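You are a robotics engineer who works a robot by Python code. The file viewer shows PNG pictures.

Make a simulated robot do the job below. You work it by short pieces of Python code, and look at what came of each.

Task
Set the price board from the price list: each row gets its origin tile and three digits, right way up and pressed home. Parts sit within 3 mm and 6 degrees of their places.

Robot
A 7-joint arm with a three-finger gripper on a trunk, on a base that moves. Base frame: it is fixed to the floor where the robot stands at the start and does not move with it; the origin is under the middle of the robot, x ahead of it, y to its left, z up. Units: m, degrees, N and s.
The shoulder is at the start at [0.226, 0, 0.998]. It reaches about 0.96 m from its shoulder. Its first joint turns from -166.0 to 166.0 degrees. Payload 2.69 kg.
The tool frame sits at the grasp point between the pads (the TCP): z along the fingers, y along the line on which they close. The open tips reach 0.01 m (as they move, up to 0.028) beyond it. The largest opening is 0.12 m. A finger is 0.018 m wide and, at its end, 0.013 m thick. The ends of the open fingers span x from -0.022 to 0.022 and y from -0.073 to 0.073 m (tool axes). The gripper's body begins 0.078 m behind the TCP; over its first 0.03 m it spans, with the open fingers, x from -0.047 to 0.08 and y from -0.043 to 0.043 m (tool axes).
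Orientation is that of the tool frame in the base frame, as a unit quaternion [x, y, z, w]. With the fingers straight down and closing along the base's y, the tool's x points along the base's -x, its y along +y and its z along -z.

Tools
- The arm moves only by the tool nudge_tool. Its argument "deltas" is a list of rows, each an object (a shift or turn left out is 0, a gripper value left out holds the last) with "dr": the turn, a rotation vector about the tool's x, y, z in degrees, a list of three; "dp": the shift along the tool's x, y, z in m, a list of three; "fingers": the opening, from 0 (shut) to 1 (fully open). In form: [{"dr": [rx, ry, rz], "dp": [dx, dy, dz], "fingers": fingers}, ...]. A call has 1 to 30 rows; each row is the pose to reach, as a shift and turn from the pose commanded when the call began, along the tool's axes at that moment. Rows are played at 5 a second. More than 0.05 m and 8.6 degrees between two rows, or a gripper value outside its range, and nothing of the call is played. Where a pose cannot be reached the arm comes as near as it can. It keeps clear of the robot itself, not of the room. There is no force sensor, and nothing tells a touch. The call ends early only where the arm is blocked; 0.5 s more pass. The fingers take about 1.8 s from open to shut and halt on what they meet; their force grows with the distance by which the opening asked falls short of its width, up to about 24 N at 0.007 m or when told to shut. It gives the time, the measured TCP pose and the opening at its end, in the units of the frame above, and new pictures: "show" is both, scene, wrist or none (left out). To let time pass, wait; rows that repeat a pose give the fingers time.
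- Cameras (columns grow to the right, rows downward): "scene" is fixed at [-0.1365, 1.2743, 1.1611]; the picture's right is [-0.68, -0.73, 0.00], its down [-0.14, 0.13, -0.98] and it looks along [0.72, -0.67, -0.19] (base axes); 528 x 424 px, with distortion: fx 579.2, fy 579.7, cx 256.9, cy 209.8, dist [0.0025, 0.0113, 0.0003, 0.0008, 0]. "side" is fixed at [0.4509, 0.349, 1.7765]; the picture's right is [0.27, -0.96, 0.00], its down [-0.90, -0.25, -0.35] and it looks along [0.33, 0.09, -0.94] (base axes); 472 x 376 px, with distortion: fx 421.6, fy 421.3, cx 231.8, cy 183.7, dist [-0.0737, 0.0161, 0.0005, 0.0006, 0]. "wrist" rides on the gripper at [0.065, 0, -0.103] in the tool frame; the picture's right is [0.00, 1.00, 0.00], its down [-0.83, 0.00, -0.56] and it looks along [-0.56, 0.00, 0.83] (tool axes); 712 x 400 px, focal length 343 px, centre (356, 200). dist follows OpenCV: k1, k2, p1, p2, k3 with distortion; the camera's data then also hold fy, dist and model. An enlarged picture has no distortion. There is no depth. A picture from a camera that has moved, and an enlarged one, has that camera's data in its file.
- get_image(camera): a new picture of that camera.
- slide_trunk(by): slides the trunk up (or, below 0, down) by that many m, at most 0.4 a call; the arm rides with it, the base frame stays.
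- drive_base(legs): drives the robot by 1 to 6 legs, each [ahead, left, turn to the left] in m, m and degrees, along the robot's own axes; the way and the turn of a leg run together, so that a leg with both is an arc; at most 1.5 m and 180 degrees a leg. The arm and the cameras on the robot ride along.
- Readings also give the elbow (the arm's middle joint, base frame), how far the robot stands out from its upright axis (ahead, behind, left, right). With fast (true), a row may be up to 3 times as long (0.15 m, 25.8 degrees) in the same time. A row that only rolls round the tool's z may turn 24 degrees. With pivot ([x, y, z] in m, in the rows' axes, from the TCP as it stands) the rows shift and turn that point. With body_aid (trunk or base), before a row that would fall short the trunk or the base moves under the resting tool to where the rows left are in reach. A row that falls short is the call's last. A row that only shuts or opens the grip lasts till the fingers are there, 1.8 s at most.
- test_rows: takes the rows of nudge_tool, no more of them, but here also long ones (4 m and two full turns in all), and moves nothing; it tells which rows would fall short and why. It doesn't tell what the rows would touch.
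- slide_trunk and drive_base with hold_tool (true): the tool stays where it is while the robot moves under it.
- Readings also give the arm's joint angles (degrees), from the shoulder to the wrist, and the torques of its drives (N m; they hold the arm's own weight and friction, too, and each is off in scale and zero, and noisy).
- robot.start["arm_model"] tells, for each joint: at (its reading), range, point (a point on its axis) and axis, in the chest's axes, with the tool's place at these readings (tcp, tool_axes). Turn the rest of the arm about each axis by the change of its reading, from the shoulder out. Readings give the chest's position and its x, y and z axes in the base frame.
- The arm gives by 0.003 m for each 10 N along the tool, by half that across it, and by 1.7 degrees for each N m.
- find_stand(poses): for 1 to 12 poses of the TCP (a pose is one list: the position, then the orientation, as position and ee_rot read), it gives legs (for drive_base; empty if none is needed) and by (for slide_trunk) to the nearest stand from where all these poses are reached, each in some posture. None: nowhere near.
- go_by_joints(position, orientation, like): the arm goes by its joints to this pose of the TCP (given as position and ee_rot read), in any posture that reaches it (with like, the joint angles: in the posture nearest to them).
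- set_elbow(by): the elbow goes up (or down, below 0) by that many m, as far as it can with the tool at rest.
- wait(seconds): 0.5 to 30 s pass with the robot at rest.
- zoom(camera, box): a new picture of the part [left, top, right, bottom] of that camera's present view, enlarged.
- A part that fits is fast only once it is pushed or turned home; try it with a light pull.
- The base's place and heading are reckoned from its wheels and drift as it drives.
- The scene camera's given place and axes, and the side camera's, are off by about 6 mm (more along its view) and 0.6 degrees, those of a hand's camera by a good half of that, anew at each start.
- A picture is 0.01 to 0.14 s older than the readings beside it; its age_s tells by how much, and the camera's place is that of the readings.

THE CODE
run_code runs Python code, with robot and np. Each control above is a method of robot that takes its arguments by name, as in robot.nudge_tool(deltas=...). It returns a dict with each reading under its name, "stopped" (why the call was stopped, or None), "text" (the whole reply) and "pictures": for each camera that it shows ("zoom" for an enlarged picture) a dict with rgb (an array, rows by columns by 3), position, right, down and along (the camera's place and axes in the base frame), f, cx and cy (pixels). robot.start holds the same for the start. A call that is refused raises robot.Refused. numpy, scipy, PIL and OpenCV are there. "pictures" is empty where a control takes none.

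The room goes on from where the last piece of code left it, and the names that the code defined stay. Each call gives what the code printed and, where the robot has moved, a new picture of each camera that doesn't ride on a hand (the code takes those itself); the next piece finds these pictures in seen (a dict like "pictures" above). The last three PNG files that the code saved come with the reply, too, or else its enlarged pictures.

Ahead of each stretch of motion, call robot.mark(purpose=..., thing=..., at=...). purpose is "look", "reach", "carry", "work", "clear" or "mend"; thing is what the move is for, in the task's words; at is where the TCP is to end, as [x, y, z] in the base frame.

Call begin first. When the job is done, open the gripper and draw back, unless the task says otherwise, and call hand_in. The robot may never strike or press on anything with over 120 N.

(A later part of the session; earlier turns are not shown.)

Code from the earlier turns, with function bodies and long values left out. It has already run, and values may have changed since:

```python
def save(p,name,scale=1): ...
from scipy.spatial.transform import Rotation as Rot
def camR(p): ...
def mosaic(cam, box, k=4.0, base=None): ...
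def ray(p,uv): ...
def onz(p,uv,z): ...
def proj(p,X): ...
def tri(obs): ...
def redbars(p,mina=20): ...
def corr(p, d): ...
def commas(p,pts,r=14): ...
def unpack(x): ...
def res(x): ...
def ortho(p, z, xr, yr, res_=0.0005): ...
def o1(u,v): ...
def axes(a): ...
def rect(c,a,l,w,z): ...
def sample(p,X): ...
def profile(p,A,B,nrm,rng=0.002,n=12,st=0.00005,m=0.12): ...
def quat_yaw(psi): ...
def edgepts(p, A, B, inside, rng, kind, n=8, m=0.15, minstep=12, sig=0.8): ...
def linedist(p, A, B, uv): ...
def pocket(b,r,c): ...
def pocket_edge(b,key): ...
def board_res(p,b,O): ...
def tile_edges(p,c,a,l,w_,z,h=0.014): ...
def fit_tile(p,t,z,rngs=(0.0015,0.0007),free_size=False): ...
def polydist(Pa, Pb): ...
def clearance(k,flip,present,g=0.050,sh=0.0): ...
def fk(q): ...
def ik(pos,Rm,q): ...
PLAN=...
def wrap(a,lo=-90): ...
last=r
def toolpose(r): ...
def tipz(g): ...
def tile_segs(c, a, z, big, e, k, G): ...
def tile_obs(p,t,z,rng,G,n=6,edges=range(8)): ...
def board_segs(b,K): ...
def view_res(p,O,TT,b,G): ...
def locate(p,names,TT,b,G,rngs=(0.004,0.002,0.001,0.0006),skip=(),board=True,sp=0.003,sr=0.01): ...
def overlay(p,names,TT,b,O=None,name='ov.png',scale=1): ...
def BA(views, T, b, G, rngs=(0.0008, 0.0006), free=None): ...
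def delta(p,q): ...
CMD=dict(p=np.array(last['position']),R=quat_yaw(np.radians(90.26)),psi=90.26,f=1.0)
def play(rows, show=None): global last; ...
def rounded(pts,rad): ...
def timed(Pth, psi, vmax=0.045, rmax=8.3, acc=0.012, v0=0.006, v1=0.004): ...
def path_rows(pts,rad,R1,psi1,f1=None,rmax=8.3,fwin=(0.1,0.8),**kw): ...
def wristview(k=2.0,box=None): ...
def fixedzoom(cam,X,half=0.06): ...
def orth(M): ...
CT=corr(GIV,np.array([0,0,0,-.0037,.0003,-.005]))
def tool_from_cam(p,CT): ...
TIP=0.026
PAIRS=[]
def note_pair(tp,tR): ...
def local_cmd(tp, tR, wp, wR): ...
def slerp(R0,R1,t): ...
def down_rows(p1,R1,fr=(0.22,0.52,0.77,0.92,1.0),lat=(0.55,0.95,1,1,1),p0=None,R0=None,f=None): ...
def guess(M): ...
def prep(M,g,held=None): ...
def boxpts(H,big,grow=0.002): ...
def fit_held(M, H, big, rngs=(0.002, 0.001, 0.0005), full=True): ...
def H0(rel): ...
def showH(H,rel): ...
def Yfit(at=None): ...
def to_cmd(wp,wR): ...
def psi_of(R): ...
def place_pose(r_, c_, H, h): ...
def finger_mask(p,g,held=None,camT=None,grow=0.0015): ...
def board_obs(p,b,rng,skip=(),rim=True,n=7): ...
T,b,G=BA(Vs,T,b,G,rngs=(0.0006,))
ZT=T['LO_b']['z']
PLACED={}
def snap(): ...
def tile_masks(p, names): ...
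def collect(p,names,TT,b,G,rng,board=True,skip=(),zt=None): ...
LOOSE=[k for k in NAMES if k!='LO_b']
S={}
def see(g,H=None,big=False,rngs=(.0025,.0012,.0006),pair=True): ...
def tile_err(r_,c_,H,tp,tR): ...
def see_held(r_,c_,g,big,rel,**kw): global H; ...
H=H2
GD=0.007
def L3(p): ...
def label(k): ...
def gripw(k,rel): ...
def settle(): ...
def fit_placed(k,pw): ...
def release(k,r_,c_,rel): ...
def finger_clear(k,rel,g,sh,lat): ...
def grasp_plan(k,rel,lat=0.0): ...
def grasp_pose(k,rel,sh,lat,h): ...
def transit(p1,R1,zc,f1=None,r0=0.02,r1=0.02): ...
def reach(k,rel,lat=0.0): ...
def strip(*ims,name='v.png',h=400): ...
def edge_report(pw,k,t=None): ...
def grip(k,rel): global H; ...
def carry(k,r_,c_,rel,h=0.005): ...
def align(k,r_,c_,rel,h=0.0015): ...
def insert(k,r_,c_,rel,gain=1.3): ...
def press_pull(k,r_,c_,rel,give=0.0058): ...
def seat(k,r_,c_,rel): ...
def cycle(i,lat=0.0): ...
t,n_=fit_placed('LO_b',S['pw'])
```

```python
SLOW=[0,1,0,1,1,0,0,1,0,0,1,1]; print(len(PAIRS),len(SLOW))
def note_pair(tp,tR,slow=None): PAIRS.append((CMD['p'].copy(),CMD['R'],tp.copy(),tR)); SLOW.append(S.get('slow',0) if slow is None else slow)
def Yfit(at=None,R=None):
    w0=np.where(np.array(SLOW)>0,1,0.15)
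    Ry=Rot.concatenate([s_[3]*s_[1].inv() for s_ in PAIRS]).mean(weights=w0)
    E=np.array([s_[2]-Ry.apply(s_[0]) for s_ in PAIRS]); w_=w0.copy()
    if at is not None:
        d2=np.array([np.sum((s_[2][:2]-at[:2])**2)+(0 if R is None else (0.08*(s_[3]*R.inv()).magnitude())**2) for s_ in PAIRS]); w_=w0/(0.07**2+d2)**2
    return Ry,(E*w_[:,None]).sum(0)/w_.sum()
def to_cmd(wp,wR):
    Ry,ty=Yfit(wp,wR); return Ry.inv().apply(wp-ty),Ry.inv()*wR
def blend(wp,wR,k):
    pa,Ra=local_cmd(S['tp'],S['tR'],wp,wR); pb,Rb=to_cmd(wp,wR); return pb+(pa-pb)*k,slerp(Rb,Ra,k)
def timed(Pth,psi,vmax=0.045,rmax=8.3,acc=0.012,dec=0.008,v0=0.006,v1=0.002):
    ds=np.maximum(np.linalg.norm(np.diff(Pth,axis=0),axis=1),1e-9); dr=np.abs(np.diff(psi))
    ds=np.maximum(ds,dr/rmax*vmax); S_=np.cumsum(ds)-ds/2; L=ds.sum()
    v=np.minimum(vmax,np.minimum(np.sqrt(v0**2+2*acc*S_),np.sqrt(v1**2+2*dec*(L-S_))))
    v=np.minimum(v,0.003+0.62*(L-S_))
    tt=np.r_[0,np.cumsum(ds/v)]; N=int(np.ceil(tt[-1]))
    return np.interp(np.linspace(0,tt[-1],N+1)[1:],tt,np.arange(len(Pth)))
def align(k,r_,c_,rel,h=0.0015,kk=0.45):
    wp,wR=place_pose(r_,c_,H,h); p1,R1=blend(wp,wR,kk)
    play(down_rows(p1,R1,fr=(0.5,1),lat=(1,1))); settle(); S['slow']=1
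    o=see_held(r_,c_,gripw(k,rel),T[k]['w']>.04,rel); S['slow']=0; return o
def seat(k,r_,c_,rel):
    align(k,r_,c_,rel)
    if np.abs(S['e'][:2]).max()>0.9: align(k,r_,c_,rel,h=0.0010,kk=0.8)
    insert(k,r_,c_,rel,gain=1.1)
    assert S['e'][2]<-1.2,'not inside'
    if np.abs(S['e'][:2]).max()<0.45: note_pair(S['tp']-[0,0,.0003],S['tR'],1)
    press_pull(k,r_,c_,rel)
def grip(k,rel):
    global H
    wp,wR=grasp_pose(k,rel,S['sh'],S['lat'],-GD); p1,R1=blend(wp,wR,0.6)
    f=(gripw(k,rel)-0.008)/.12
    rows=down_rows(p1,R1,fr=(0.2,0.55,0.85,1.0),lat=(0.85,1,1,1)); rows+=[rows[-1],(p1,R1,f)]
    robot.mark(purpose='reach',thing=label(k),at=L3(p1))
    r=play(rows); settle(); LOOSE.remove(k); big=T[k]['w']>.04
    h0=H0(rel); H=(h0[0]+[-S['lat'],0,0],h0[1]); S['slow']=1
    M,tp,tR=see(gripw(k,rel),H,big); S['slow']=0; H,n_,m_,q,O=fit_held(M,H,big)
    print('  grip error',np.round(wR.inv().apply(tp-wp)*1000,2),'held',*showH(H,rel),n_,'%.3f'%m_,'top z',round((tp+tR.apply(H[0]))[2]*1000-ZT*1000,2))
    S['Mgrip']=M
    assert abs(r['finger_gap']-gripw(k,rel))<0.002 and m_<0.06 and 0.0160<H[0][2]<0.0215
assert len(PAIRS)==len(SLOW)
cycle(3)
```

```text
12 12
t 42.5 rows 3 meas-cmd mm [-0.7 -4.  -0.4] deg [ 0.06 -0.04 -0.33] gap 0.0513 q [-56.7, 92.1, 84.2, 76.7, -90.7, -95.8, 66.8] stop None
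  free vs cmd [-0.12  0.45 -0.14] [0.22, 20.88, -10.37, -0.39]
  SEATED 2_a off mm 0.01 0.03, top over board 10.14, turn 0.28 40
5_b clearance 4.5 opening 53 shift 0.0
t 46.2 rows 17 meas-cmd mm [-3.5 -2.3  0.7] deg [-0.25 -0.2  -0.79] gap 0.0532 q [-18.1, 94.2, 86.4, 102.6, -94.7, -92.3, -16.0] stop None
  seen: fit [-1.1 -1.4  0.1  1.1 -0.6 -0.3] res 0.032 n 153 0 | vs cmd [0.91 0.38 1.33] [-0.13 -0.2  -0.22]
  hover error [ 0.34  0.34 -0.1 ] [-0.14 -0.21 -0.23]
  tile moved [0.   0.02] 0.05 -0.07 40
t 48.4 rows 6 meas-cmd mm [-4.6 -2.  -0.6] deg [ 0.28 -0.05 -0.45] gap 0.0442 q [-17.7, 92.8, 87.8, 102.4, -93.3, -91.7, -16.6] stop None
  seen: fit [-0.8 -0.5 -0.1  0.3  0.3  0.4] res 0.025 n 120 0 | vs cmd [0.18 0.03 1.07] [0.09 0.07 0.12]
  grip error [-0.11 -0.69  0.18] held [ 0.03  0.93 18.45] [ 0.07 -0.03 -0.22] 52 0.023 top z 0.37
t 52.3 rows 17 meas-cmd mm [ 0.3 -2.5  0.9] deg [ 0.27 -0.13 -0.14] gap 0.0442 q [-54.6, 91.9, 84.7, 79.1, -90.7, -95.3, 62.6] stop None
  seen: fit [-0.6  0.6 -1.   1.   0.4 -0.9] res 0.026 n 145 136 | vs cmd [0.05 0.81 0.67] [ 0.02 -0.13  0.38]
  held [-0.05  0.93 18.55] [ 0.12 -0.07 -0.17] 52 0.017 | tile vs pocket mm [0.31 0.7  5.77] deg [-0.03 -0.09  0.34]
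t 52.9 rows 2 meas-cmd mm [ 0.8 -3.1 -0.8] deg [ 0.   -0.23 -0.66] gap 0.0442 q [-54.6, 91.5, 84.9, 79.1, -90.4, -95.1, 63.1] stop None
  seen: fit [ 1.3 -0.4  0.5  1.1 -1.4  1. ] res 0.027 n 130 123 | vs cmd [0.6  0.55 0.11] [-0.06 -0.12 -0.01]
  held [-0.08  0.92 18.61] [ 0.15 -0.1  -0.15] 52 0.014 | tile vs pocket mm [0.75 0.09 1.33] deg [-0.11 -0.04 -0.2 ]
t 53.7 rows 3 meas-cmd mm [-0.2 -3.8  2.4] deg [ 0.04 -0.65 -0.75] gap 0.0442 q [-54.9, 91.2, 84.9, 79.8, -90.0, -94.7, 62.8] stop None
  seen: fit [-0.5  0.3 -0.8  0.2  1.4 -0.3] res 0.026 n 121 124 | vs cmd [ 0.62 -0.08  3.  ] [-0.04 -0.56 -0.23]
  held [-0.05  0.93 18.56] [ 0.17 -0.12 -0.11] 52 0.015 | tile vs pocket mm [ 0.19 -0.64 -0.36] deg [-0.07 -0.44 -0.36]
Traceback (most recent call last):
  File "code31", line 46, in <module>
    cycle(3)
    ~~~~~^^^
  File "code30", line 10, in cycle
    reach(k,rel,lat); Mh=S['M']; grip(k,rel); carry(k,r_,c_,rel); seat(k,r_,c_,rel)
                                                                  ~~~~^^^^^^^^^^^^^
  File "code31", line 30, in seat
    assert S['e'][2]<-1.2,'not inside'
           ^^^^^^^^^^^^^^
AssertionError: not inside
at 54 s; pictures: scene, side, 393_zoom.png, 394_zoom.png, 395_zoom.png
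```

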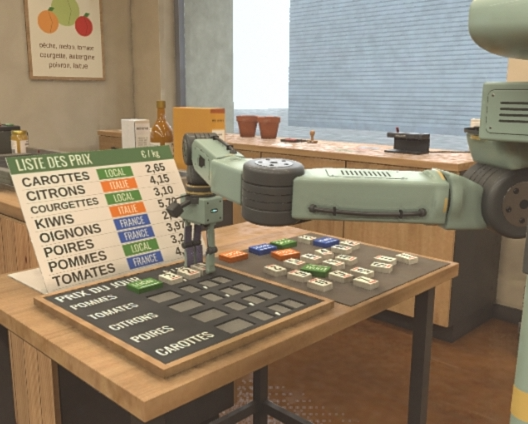

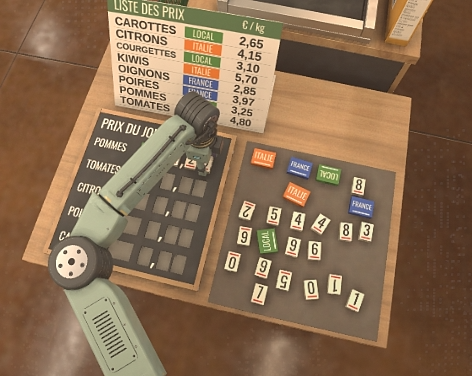

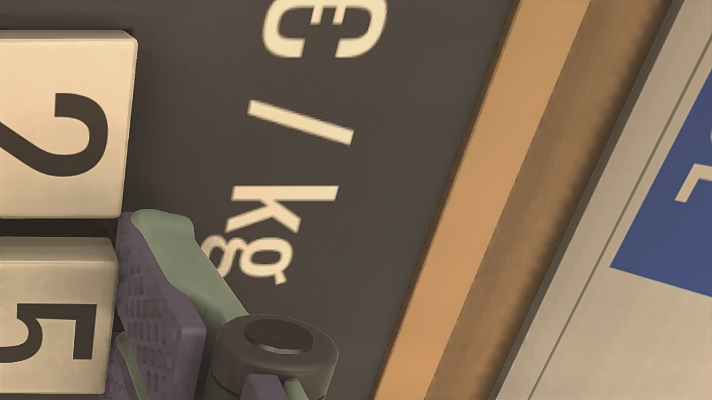

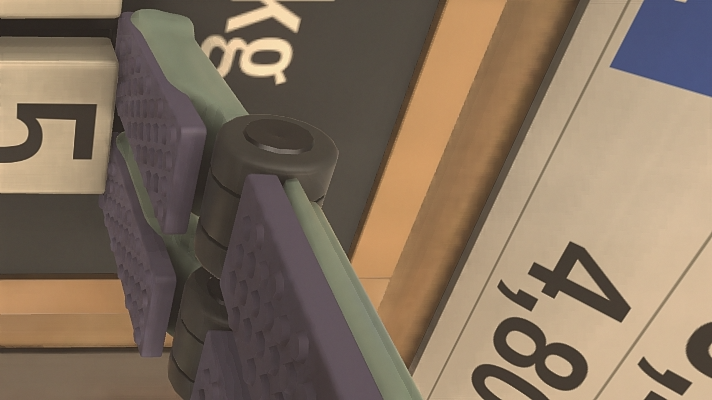

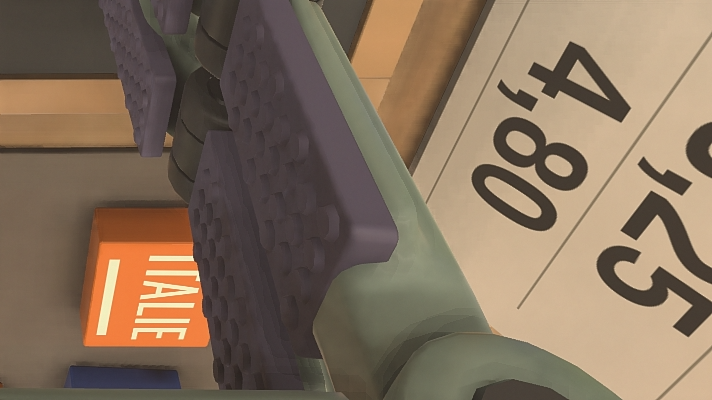

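```python
z1=wristview(box=[375,80,465,140]); z2=fixedzoom('scene',np.r_[pocket(b,0,3)[0],0.785],0.05); z3=fixedzoom('side',np.r_[pocket(b,0,3)[0],0.785],0.08)
save(z1,'a.png',1.6); save(z2,'b.png',2); print(last['joint torques'])
```

```text
[-0.73, 17.27, -7.93, 0.55, -0.67, -0.64, -0.01]
at 54 s; pictures: a.png, b.png
```

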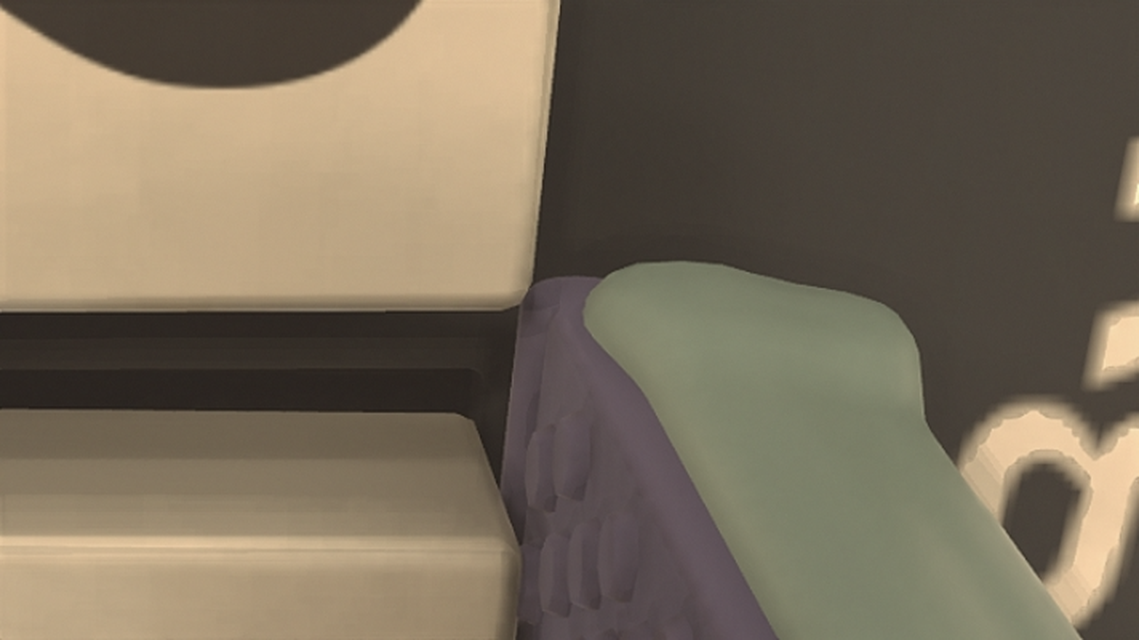

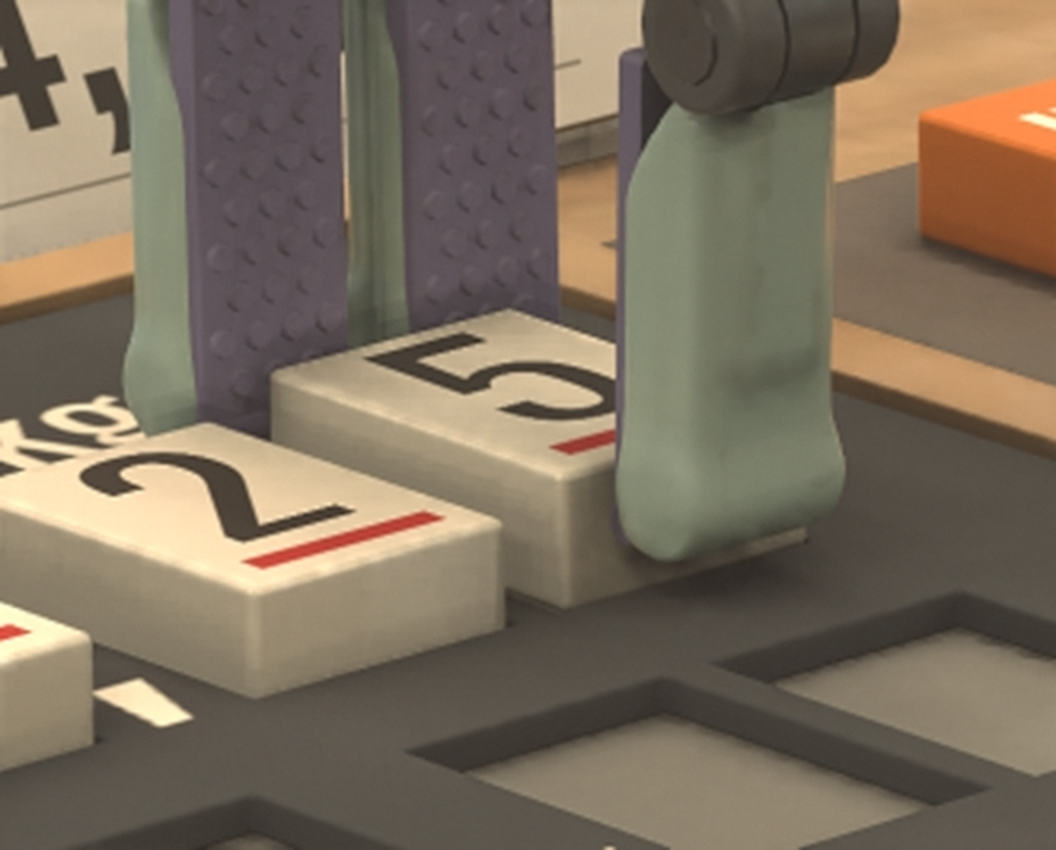

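```python
k,r_,c_,rel=PLAN[3]; u,v=axes(b[2])
p1=CMD['p']+np.r_[u*0.00065-v*0.0001,0.0036]; R1=Rot.from_rotvec([0,0,0.1],degrees=True)*CMD['R']
robot.mark(purpose='mend',thing=label(k),at=L3(p1-[0,0,.004]))
play(down_rows(p1,R1,fr=(0.7,1),lat=(0.5,1))); settle(); print(last['joint torques'])
o=see_held(r_,c_,.044,False,rel,pair=False)
z1=wristview(box=[375,80,465,140]); strip(z1)
```

```text
t 54.6 rows 2 meas-cmd mm [-0.8 -3.5 -1.6] deg [ 0.19 -0.16 -0.69] gap 0.0442 q [-54.5, 91.2, 85.0, 79.3, -90.1, -95.1, 62.8] stop None
[1.28, 21.38, -11.05, -0.13, -0.57, 0.22, 0.16]
  seen: fit [ 0.3 -0.1 -0.6  2.4  0.   0.8] res 0.045 n 123 121 | vs cmd [ 0.15  0.33 -1.02] [ 0.09 -0.06 -0.15]
  held [-0.11  0.91 18.66] [ 0.18 -0.14 -0.13] 52 0.017 | tile vs pocket mm [ 0.07 -0.31 -0.88] deg [ 0.06  0.06 -0.17]
at 55 s; pictures: scene, side, v.png
```

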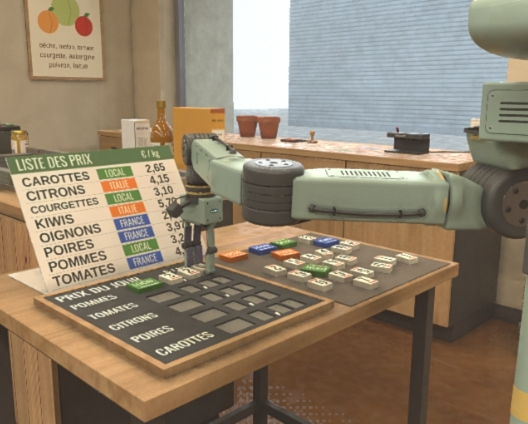

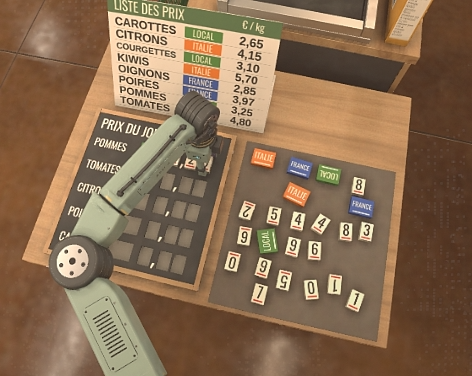

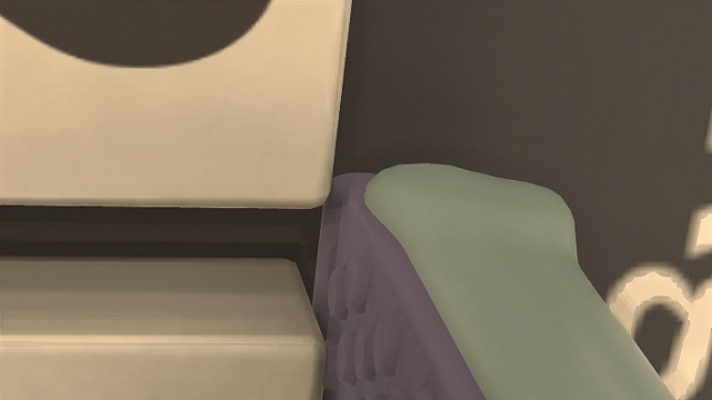

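```python
S['e'][:2]=0
press_pull(k,r_,c_,rel,give=0.0062); print(last['joint torques'])
strip(S['M'],fixedzoom('scene',np.r_[pocket(b,0,3)[0],0.785],0.06))
```

```text
t 55.4 rows 3 meas-cmd mm [-1.2 -2.6  4.2] deg [ 0.02  0.16 -0.53] gap 0.0442 q [-54.4, 90.8, 85.0, 78.9, -89.8, -95.2, 63.0] stop None
  seen: fit [ 0.2 -0.4 -0.4  2.8 -0.8 -0.1] res 0.054 n 115 118 | vs cmd [0.37 0.68 5.46] [ 0.04  0.16 -0.14]
  held [-0.19  0.88 18.77] [ 0.15 -0.14 -0.06] 52 0.010 | tile vs pocket mm [ 0.17 -0.05 -3.55] deg [ 0.02  0.26 -0.22]
t 56.3 rows 3 meas-cmd mm [-1.1 -2.6 -4.2] deg [-0.06  0.23 -0.53] gap 0.0442 q [-54.4, 90.8, 84.8, 79.0, -89.9, -95.4, 62.9] stop None
  seen: fit [ 0.2 -0.3 -0.3  3.2 -0.3  0.3] res 0.058 n 115 120 | vs cmd [ 0.4   0.7  -2.92] [ 0.03  0.24 -0.11]
  held [-0.2   0.89 18.77] [ 0.12 -0.14 -0.04] 52 0.011 | tile vs pocket mm [ 0.16 -0.06 -3.53] deg [ 0.01  0.3  -0.21]
  PRESS 13.1 N, PULL 4.4 N, rise 0.02 mm (hand 0.02)
[1.42, 22.63, -13.63, 0.43, -0.41, 0.65, 0.12]
at 56 s; pictures: scene, side, v.png
```

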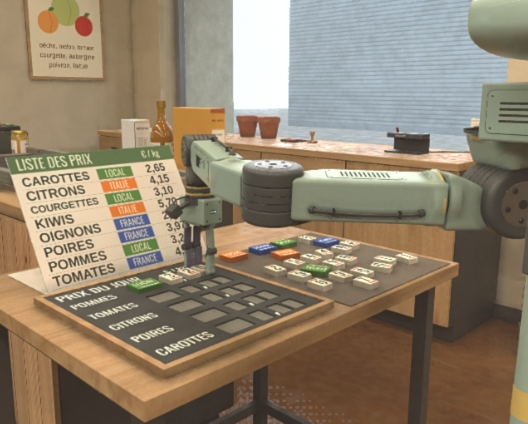

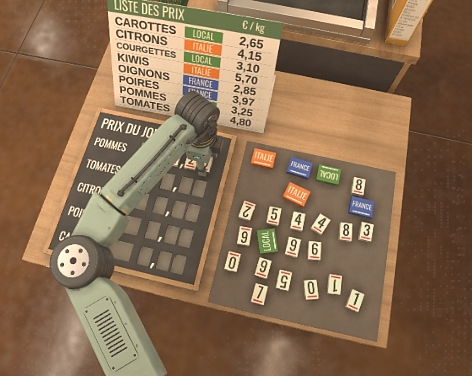

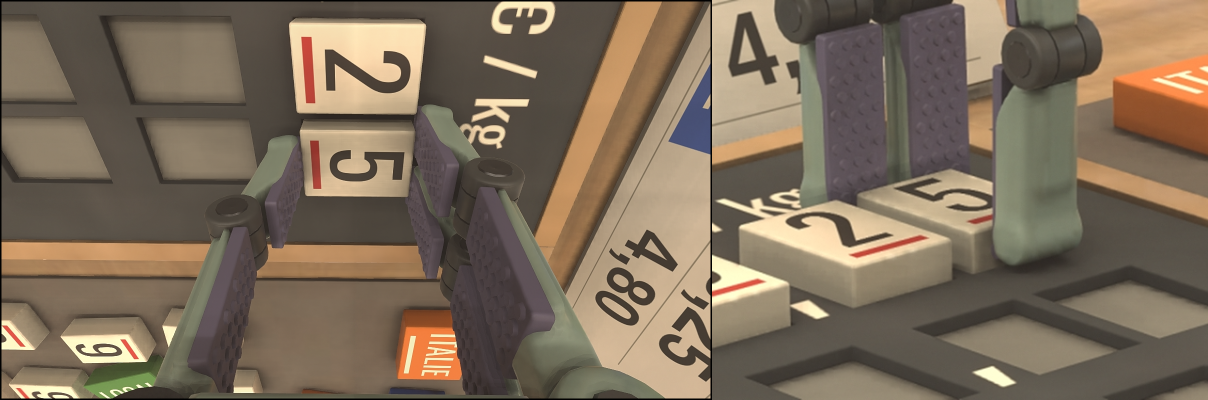

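```python
M=S['M']
for names,board in (([],True),(LOOSE,False),(LOOSE,True)):
    pw,d,O,m=locate(S['pw'],names,T,b,G,rngs=(.001,.0006),skip=tuple(PLACED.values()),board=board,sp=.0015,sr=.003)
    tp,tR=tool_from_cam(pw,CT); e,rv=tile_err(0,3,H,tp,tR); t,n_=fit_placed('2_a',pw)
    print(len(names),board,np.round(d*1000,2),round(m,3),np.round(e,2),np.round(rv,2),'2:',np.round((t['c']-T['2_a']['c'])*1000,2),round((t['z']-b[3])*1000,2),round(np.degrees(t['a']-b[2]),2))
overlay(S['pw'],LOOSE+list(PLACED),T,b,S['O'])
z2=fixedzoom('scene',np.r_[pocket(b,0,2)[0],0.785],0.075); save(z2,'b.png',2.5)
```

```text
0 True [-0.19 -0.15  0.43  0.19 -0.41 -0.9 ] 0.031 [-0.11 -0.15 -3.98] [ 0.02  0.35 -0.19] 2: [-0.4  -0.17] 9.96 -0.17
23 False [-0.44 -0.12  0.04 -0.6   1.27 -0.89] 0.035 [-0.11 -0.07 -3.59] [-0.03  0.27 -0.13] 2: [-0.45 -0.07] 10.33 -0.12
23 True [-0.35 -0.44  0.17 -1.94  0.95 -0.82] 0.031 [-0.06 -0.06 -3.79] [-0.1   0.28 -0.14] 2: [-0.4  -0.05] 10.08 -0.14
at 56 s; pictures: ov.png, b.png
```

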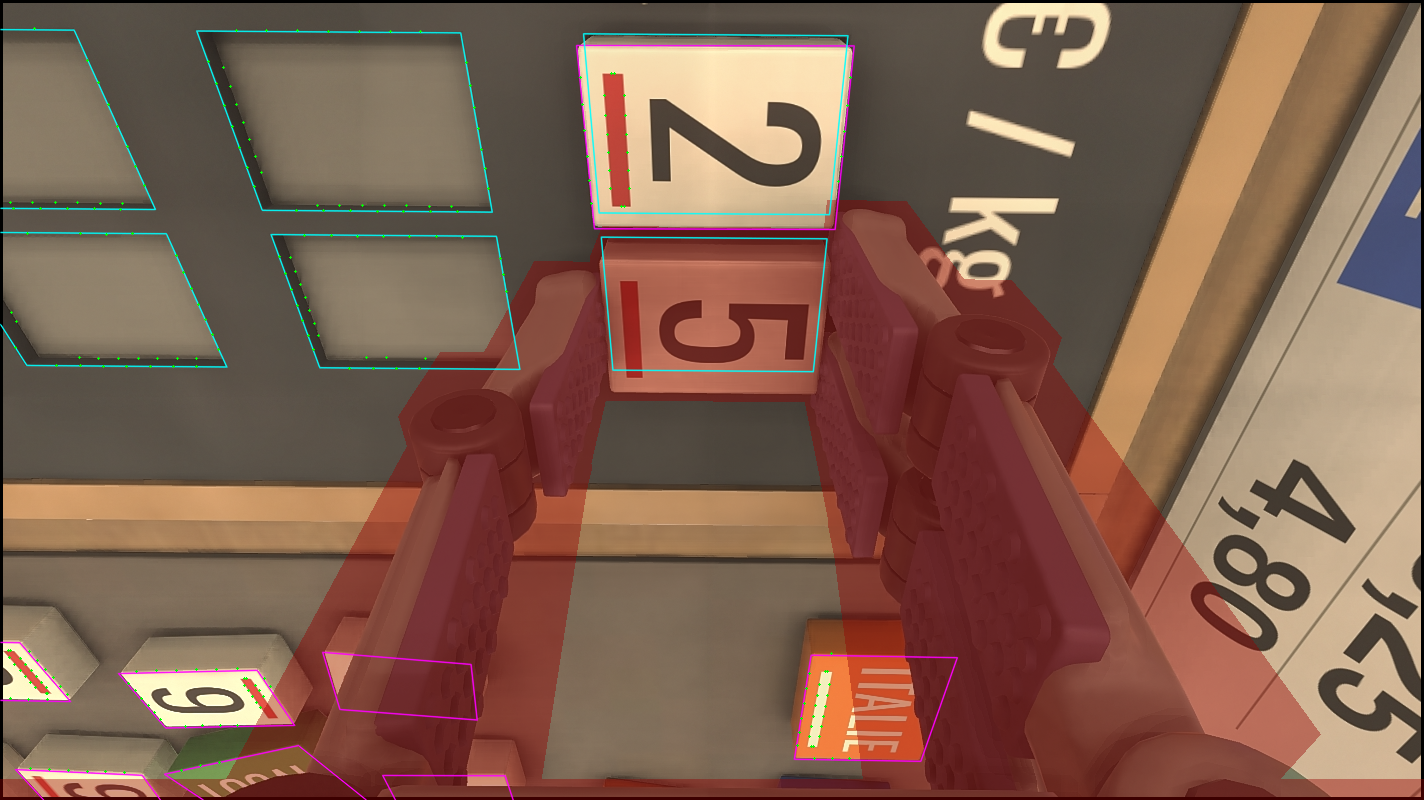

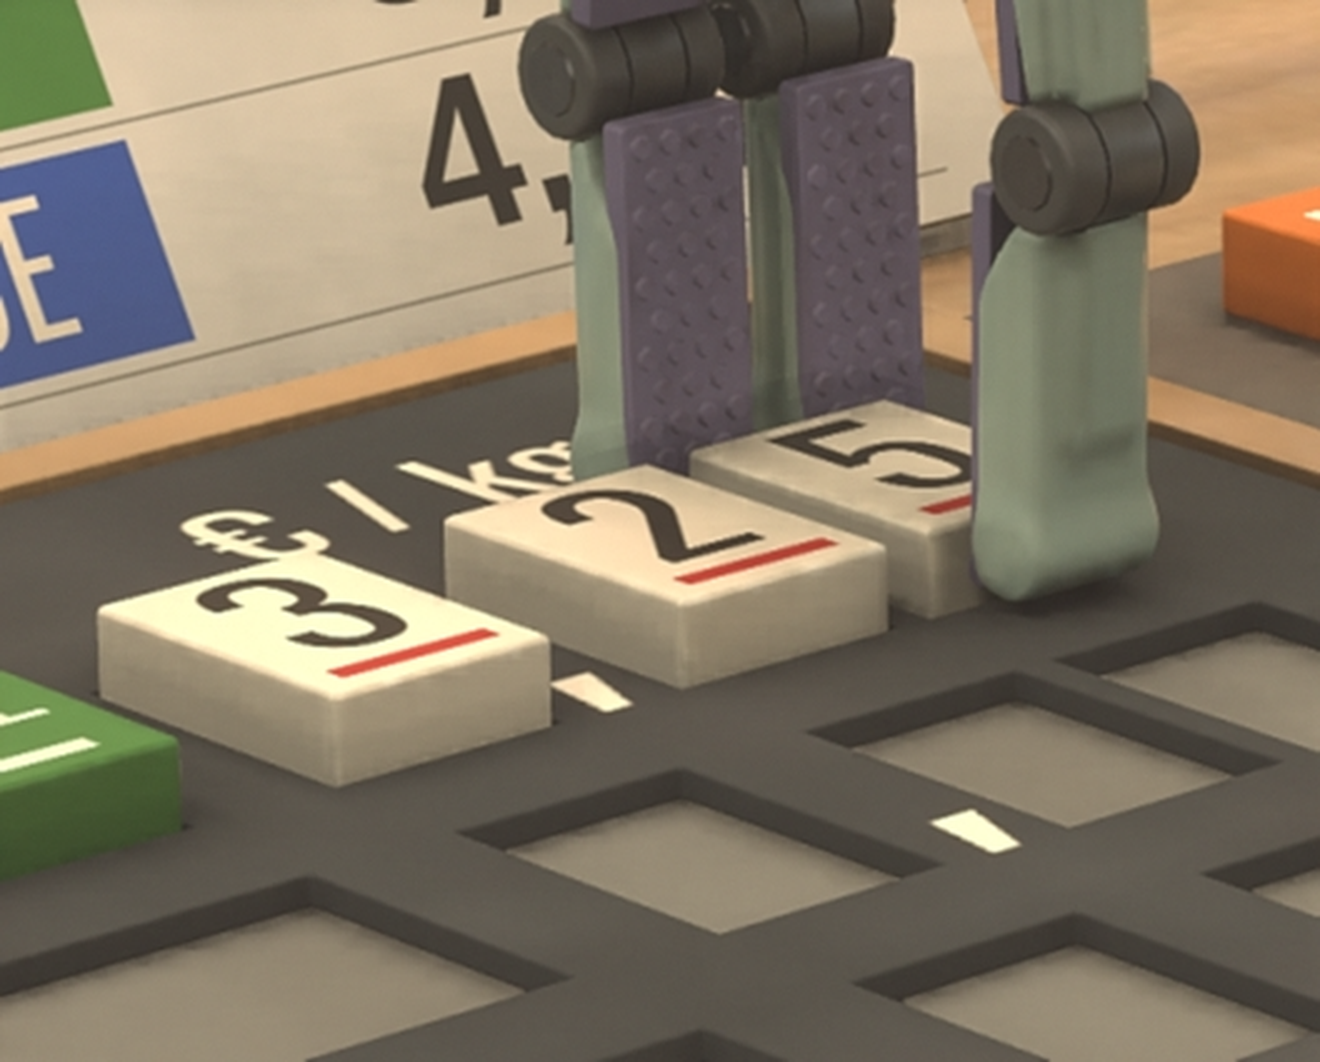

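```python
T2old=dict(T['2_a']); 
LM_SKIP={'2_a'}
def landmarks(excl=()): return LOOSE+[j for j in PLACED if j not in LM_SKIP and j not in excl]
def report(k,pw):
    t,n_=fit_placed(k,pw); u,v=axes(b[2]); e=t['c']-pocket(b,*PLACED[k])[0]
    print('  SEATED',k,'off mm %.2f %.2f, top over board %.2f, turn %.2f'%(e@u*1000,e@v*1000,(t['z']-b[3])*1000,np.degrees(t['a']-b[2])),n_); return t
def release(k,r_,c_,rel):
    g=gripw(k,rel)+0.007; f=g/0.12
    top=S['tp']+S['tR'].apply(H[0]); T[k].update(c=top[:2],z=top[2],a=b[2]+np.radians(S['rv'][2]))
    p0=CMD['p'].copy(); R0=CMD['R']; p1=p0+[0,0,0.016]
    robot.mark(purpose='clear',thing=label(k),at=L3(p1))
    play([(p0,R0,f),(p0+[0,0,.006],R0,f),(p1,R0,f)]); settle()
    PLACED[k]=(r_,c_); M=snap(); M['mask']=finger_mask(M,g,None,CT)
    pw,d,O,m=locate(guess(M),landmarks([k]),T,b,G,rngs=(.0025,.0012,.0006),skip=tuple(PLACED.values()),sp=.0015,sr=.003)
    tp,tR=tool_from_cam(pw,CT); Ry,ty=Yfit(); print('  free vs cmd',np.round((tp-Ry.apply(CMD['p'])-ty)*1000,2),last['joint torques'][:4],'res %.3f'%m)
    T[k].update(report(k,pw)); S.update(Mrel=M,pwrel=pw)
release(*PLAN[3]); T['2_a'].update(report('2_a',S['pwrel'])); report('3_b',S['pwrel']); LM_SKIP=set()
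strip(S['Mrel'],fixedzoom('scene',np.r_[pocket(b,0,2)[0],0.785],0.075))
```

```text
t 57.6 rows 3 meas-cmd mm [ 0.6 -3.6 -0.1] deg [-0.06  0.07 -0.53] gap 0.0513 q [-54.1, 92.0, 83.4, 78.5, -90.7, -96.9, 63.0] stop None
  free vs cmd [ 0.68 -0.1  -0.18] [-0.01, 20.52, -10.28, -0.92] res 0.036
  SEATED 5_b off mm 0.14 0.29, top over board 11.42, turn 0.29 40
  SEATED 2_a off mm -0.36 0.04, top over board 10.07, turn -0.12 34
  SEATED 3_b off mm 0.00 0.03, top over board 10.18, turn 0.12 0
at 58 s; pictures: scene, side, v.png
```

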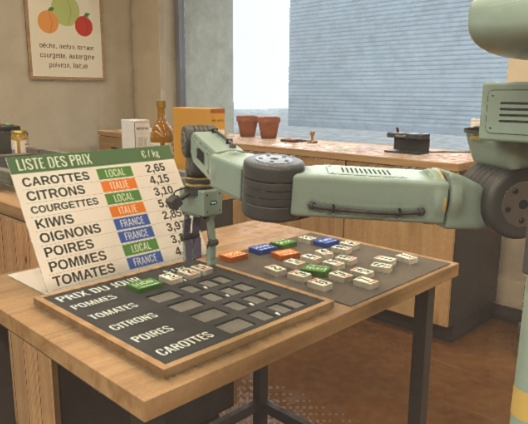

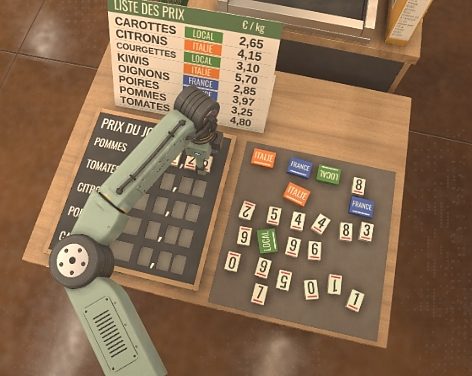

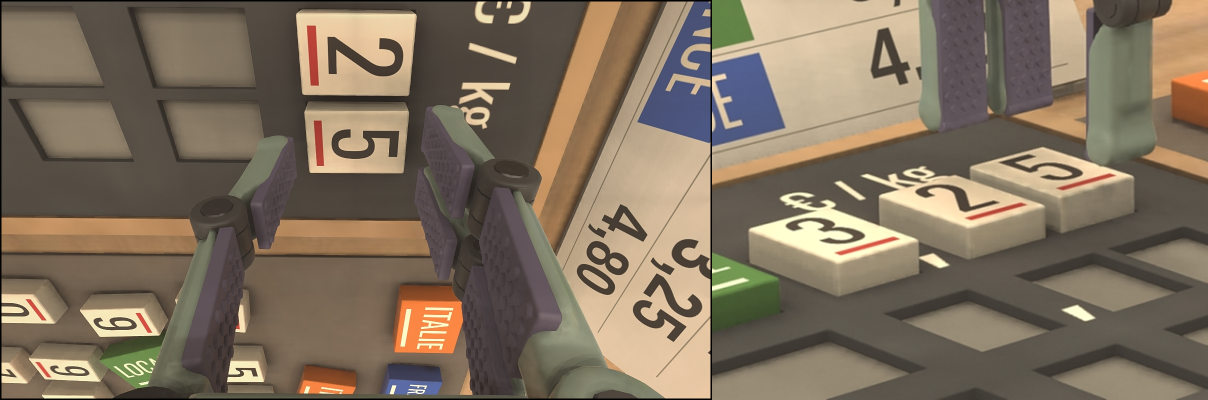

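```python
k,r_,c_,rel=PLAN[3]; t=T[k]; u,v=axes(t['a']); tp,tR=tool_from_cam(S['pwrel'],CT)
wR=quat_yaw(t['a']); wp=np.r_[t['c']-v*0.0027,t['z']-0.0072]-wR.apply([0,0.0009,TIP]); p1,R1=local_cmd(tp,tR,wp,wR); p1[2]-=0.0005
print(np.round((p1-CMD['p'])*1000,1))
robot.mark(purpose='mend',thing=label(k),at=L3(p1))
rows=down_rows(p1,R1,fr=(0.2,0.6,0.9,1.0),lat=(0.9,1,1,1)); rows+=[rows[-1],(p1,R1,0.30)]
play(rows); settle(); print(last['joint torques'])
del PLACED[k]; H=(np.array([0.0027,0.0009,0.0186]),H0(0)[1]); 
M=snap(); H,n_,m_,q,O=fit_held(M,H,False)
o=see_held(r_,c_,.044,False,rel,pair=False); strip(S['M'])
```

```text
[ -0.3  -1.7 -18.3]
t 59.9 rows 6 meas-cmd mm [-1.4 -3.4 -0.1] deg [-0.11  0.19 -0.54] gap 0.0437 q [-54.4, 90.8, 85.0, 79.2, -90.0, -95.2, 62.2] stop None
[-0.28, 20.57, -10.4, -0.28, -0.11, -0.07, 0.06]
  seen: fit [-0.9 -0.8  0.3 -0.7 -0.3  0.3] res 0.028 n 124 114 | vs cmd [0.16 0.17 0.2 ] [-0.25  0.27 -0.04]
  held [ 2.24  0.87 18.8 ] [ 0.04 -0.02 -0.03] 52 0.014 | tile vs pocket mm [-0.4   0.11 -2.71] deg [-0.11  0.15  0.33]
at 60 s; pictures: scene, side, v.png
```

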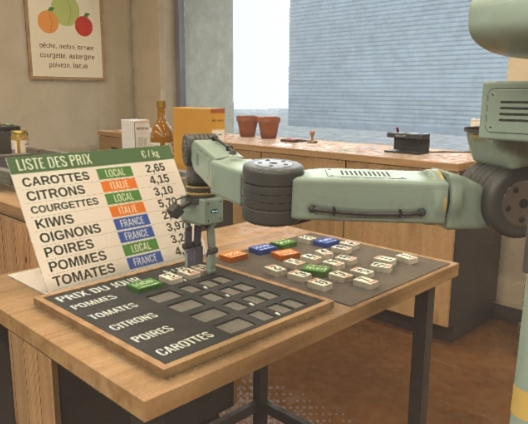

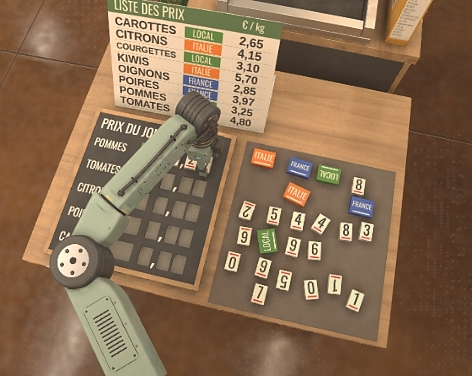

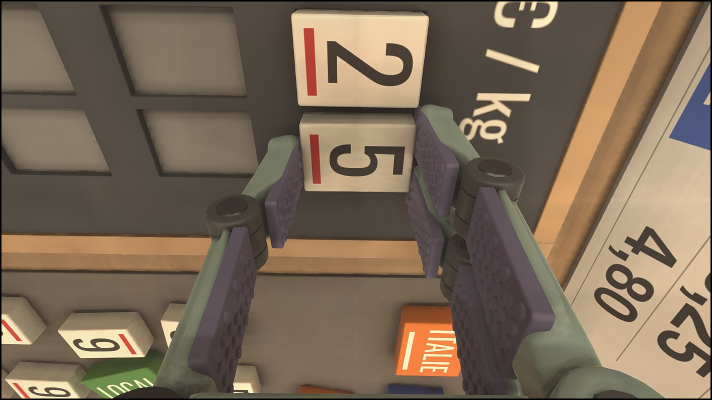

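```python
def press_pull(k,r_,c_,rel,give=0.0068,pull=0.0017):
    big=T[k]['w']>.04; g=gripw(k,rel); e=S['e']; u,v=axes(b[2])
    tq0=np.array(last['joint torques'])
    d=np.r_[-0.6*(u*e[0]+v*e[1])/1000,-(e[2]+4.0)/1000-give]; p1=CMD['p']+d
    robot.mark(purpose='work',thing=label(k),at=L3(p1))
    play(down_rows(p1,CMD['R'],fr=(0.45,0.85,1),lat=(1,1,1))); settle(); tq1=np.array(last['joint torques'])
    see_held(r_,c_,g,big,rel,pair=False); z1=S['e'][2]; t1=S['tp'].copy()
    assert z1<-3.45,'not on the floor'
    p1=CMD['p']+[0,0,give+pull+0.0003]
    play(down_rows(p1,CMD['R'],fr=(0.5,0.85,1),lat=(1,1,1))); settle(); tq2=np.array(last['joint torques'])
    see_held(r_,c_,g,big,rel,pair=False); z2=S['e'][2]
    p_,R_,pts,axs=fk(np.radians(last['joint angles'])); J=np.cross(axs,p_-pts)[1:3,2]; S['J']=J; S['tqpull']=tq2
    print('  PRESS %.1f N, PULL %.1f N, rise %.2f mm (hand %.2f)'%((tq0-tq1)[1:3]@J/(J@J),(tq2-tq0)[1:3]@J/(J@J),z2-z1,(S['tp'][2]-t1[2])*1000),tq2)
    assert z2-z1<0.3,'came loose'
press_pull(k,r_,c_,rel)
strip(S['M'])
```

```text
t 60.7 rows 3 meas-cmd mm [-0.5 -3.2  5.8] deg [-0.11  0.19 -0.54] gap 0.0437 q [-54.2, 90.6, 85.0, 79.0, -89.7, -95.1, 62.2] stop None
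  seen: fit [-0.5 -0.7 -0.6  0.5  0.1 -0.3] res 0.027 n 121 106 | vs cmd [ 0.24 -0.03  7.12] [-0.21  0.26 -0.05]
  held [ 2.22  0.87 18.83] [ 0.05 -0.02  0.  ] 52 0.011 | tile vs pocket mm [-0.08 -0.14 -3.9 ] deg [-0.06  0.15  0.3 ]
t 61.8 rows 3 meas-cmd mm [-0.5 -3.2 -2.9] deg [-0.19  0.27 -0.54] gap 0.0437 q [-54.3, 90.6, 84.7, 79.2, -89.7, -95.4, 62.2] stop None
  seen: fit [-0.5 -0.7 -0.6  0.4  0.5 -0. ] res 0.023 n 124 109 | vs cmd [ 0.29  0.   -1.66] [-0.26  0.34 -0.05]
  held [ 2.25  0.88 18.79] [ 0.07 -0.03 -0.01] 52 0.012 | tile vs pocket mm [-0.07 -0.13 -3.85] deg [-0.12  0.24  0.31]
  PRESS 13.7 N, PULL 5.4 N, rise 0.06 mm (hand 0.02) [ -0.27  23.12 -12.38  -0.22  -0.17  -0.18   0.08]
at 62 s; pictures: scene, side, v.png
```

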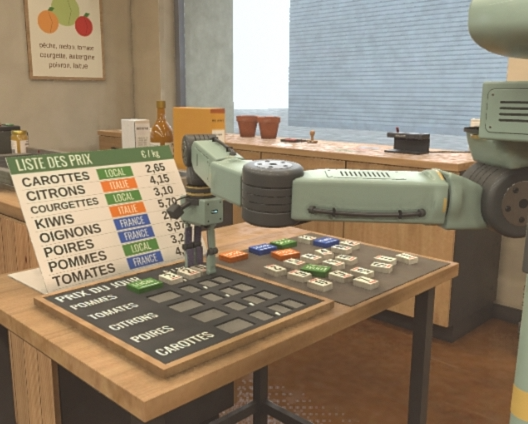

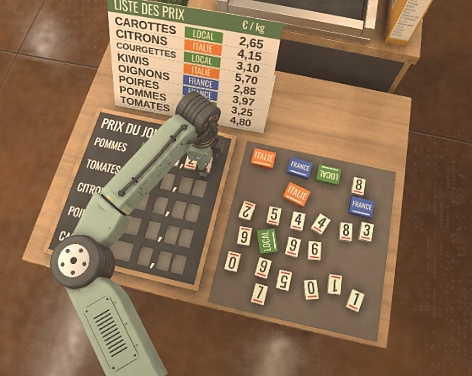

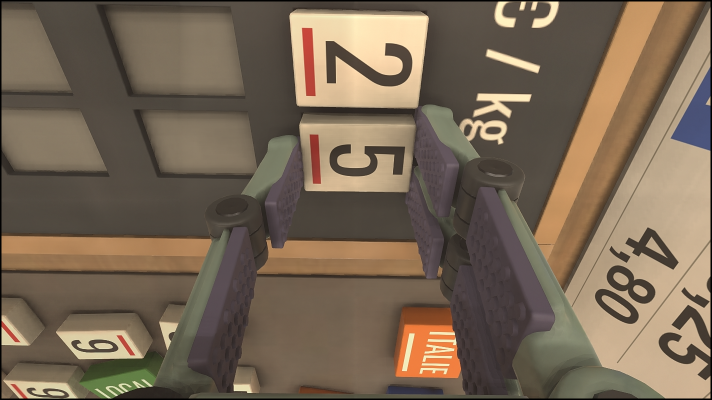

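```python
def cycle(i,lat=0.0):
    kp=PLAN[i-1][0]; release(*PLAN[i-1]); assert T[kp]['z']-b[3]<0.0106,'rose on release'
    k,r_,c_,rel=PLAN[i]
    reach(k,rel,lat); grip(k,rel); carry(k,r_,c_,rel); seat(k,r_,c_,rel)
    strip(S['Mgrip'],S['M'])
def seat(k,r_,c_,rel):
    align(k,r_,c_,rel)
    if np.abs(S['e'][:2]).max()>0.7: align(k,r_,c_,rel,h=0.0008,kk=0.8)
    insert(k,r_,c_,rel,gain=1.0)
    assert S['e'][2]<-1.2,'not inside'
    if np.abs(S['e'][:2]).max()<0.45: note_pair(S['tp']-[0,0,.0006],S['tR'],1)
    press_pull(k,r_,c_,rel)
def insert(k,r_,c_,rel,gain=1.0):
    wp,wR=place_pose(r_,c_,H,-0.0028); p1,R1=local_cmd(S['tp'],S['tR'],wp,wR)
    p1[:2]=CMD['p'][:2]+(p1[:2]-CMD['p'][:2])*gain; R1=slerp(CMD['R'],R1,0.5)
    play(down_rows(p1,R1,fr=(0.15,0.55,1),lat=(1,1,1))); settle()
    return see_held(r_,c_,gripw(k,rel),T[k]['w']>.04,rel,pair=False)
LM_SKIP={'LO_b'}
cycle(4)
report('LO_b',S['pw']); report('3_b',S['pw'])
```

```text
t 63.7 rows 3 meas-cmd mm [-0.3 -1.1 -0.6] deg [ 0.14 -0.04 -0.62] gap 0.0513 q [-54.3, 91.7, 83.5, 79.0, -90.1, -96.7, 62.2] stop None
  free vs cmd [0.37 1.71 0.1 ] [0.16, 20.45, -10.39, -0.72] res 0.034
  SEATED 5_b off mm 0.31 -0.01, top over board 11.37, turn 0.24 40
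Traceback (most recent call last):
  File "code39", line 20, in <module>
    cycle(4)
    ~~~~~^^^
  File "code39", line 3, in cycle
    kp=PLAN[i-1][0]; release(*PLAN[i-1]); assert T[kp]['z']-b[3]<0.0106,'rose on release'
                                                 ^^^^^^^^^^^^^^^^^^^^^^
AssertionError: rose on release
at 64 s; pictures: scene, side, 495_zoom.png, 496_zoom.png, 497_zoom.png
```

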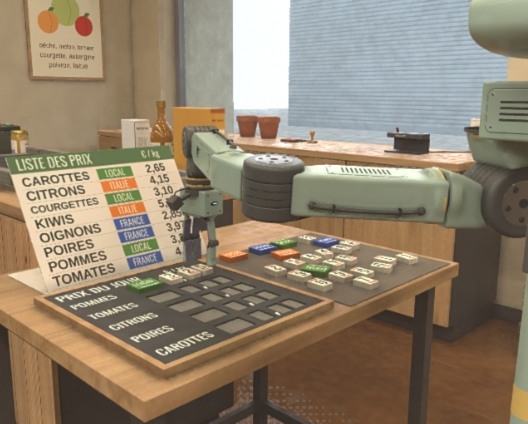

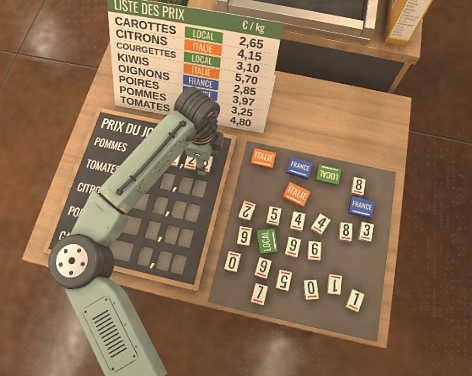

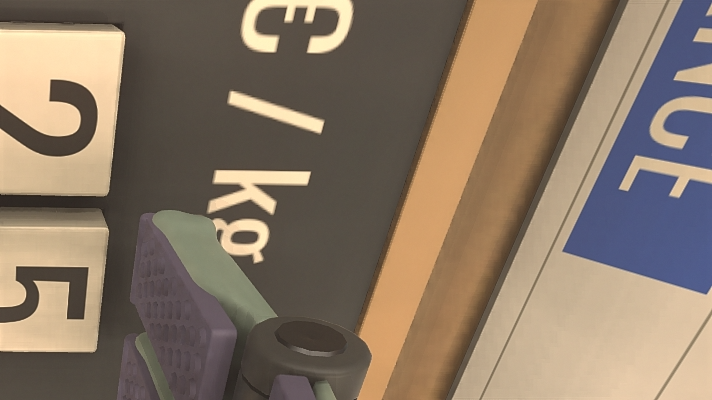

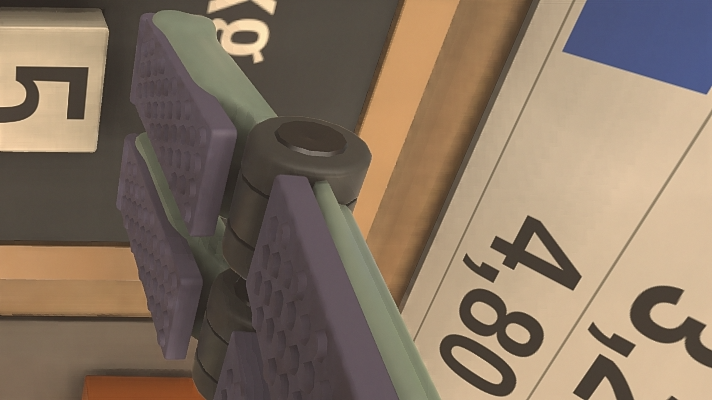

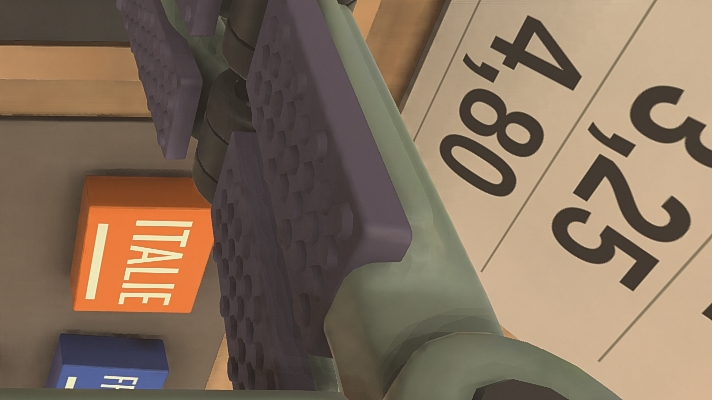

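```python
k,r_,c_,rel=PLAN[3]; t=T[k]; u,v=axes(t['a']); tp,tR=tool_from_cam(S['pwrel'],CT); S.update(tp=tp,tR=tR)
wR=quat_yaw(b[2]); wp=np.r_[pocket(b,r_,c_)[0]-v*0.0027,t['z']-0.0072]-wR.apply([0,0.0009,TIP]); p1,R1=blend(wp,wR,0.2)
print(np.round((p1-CMD['p'])*1000,1))
robot.mark(purpose='mend',thing=label(k),at=L3(p1))
rows=down_rows(p1,R1,fr=(0.2,0.6,0.9,1.0),lat=(0.9,1,1,1)); rows+=[rows[-1],(p1,R1,0.30),(p1+[0,0,.002],R1,0.30),(p1+[0,0,.0045],R1,0.30)]
play(rows); settle(); print(last['joint torques'])
del PLACED[k]; H=(np.array([0.0027,0.0009,0.0186]),H0(0)[1]); 
M=snap(); H,n_,m_,q,O=fit_held(M,H,False)
o=see_held(r_,c_,.044,False,rel,pair=False); strip(S['M'])
```

```text
[  0.1  -0.9 -16.4]
t 66.0 rows 8 meas-cmd mm [ 0.4 -3.9  0.1] deg [ 0.07  0.19 -0.84] gap 0.0439 q [-54.1, 91.5, 84.7, 78.9, -90.6, -95.6, 62.7] stop None
[0.11, 21.01, -10.46, -0.74, -0.08, -0.06, 0.1]
  seen: fit [-0.7 -0.1  0.4 -1.3 -0.4  2.2] res 0.025 n 146 124 | vs cmd [ 0.52 -0.14 -0.06] [-0.1   0.24 -0.21]
  held [ 3.43  0.85 18.6 ] [-0.1  -0.01 -0.4 ] 52 0.011 | tile vs pocket mm [ 0.21 -0.02  2.  ] deg [-0.12  0.13  0.19]
at 66 s; pictures: scene, side, v.png
```

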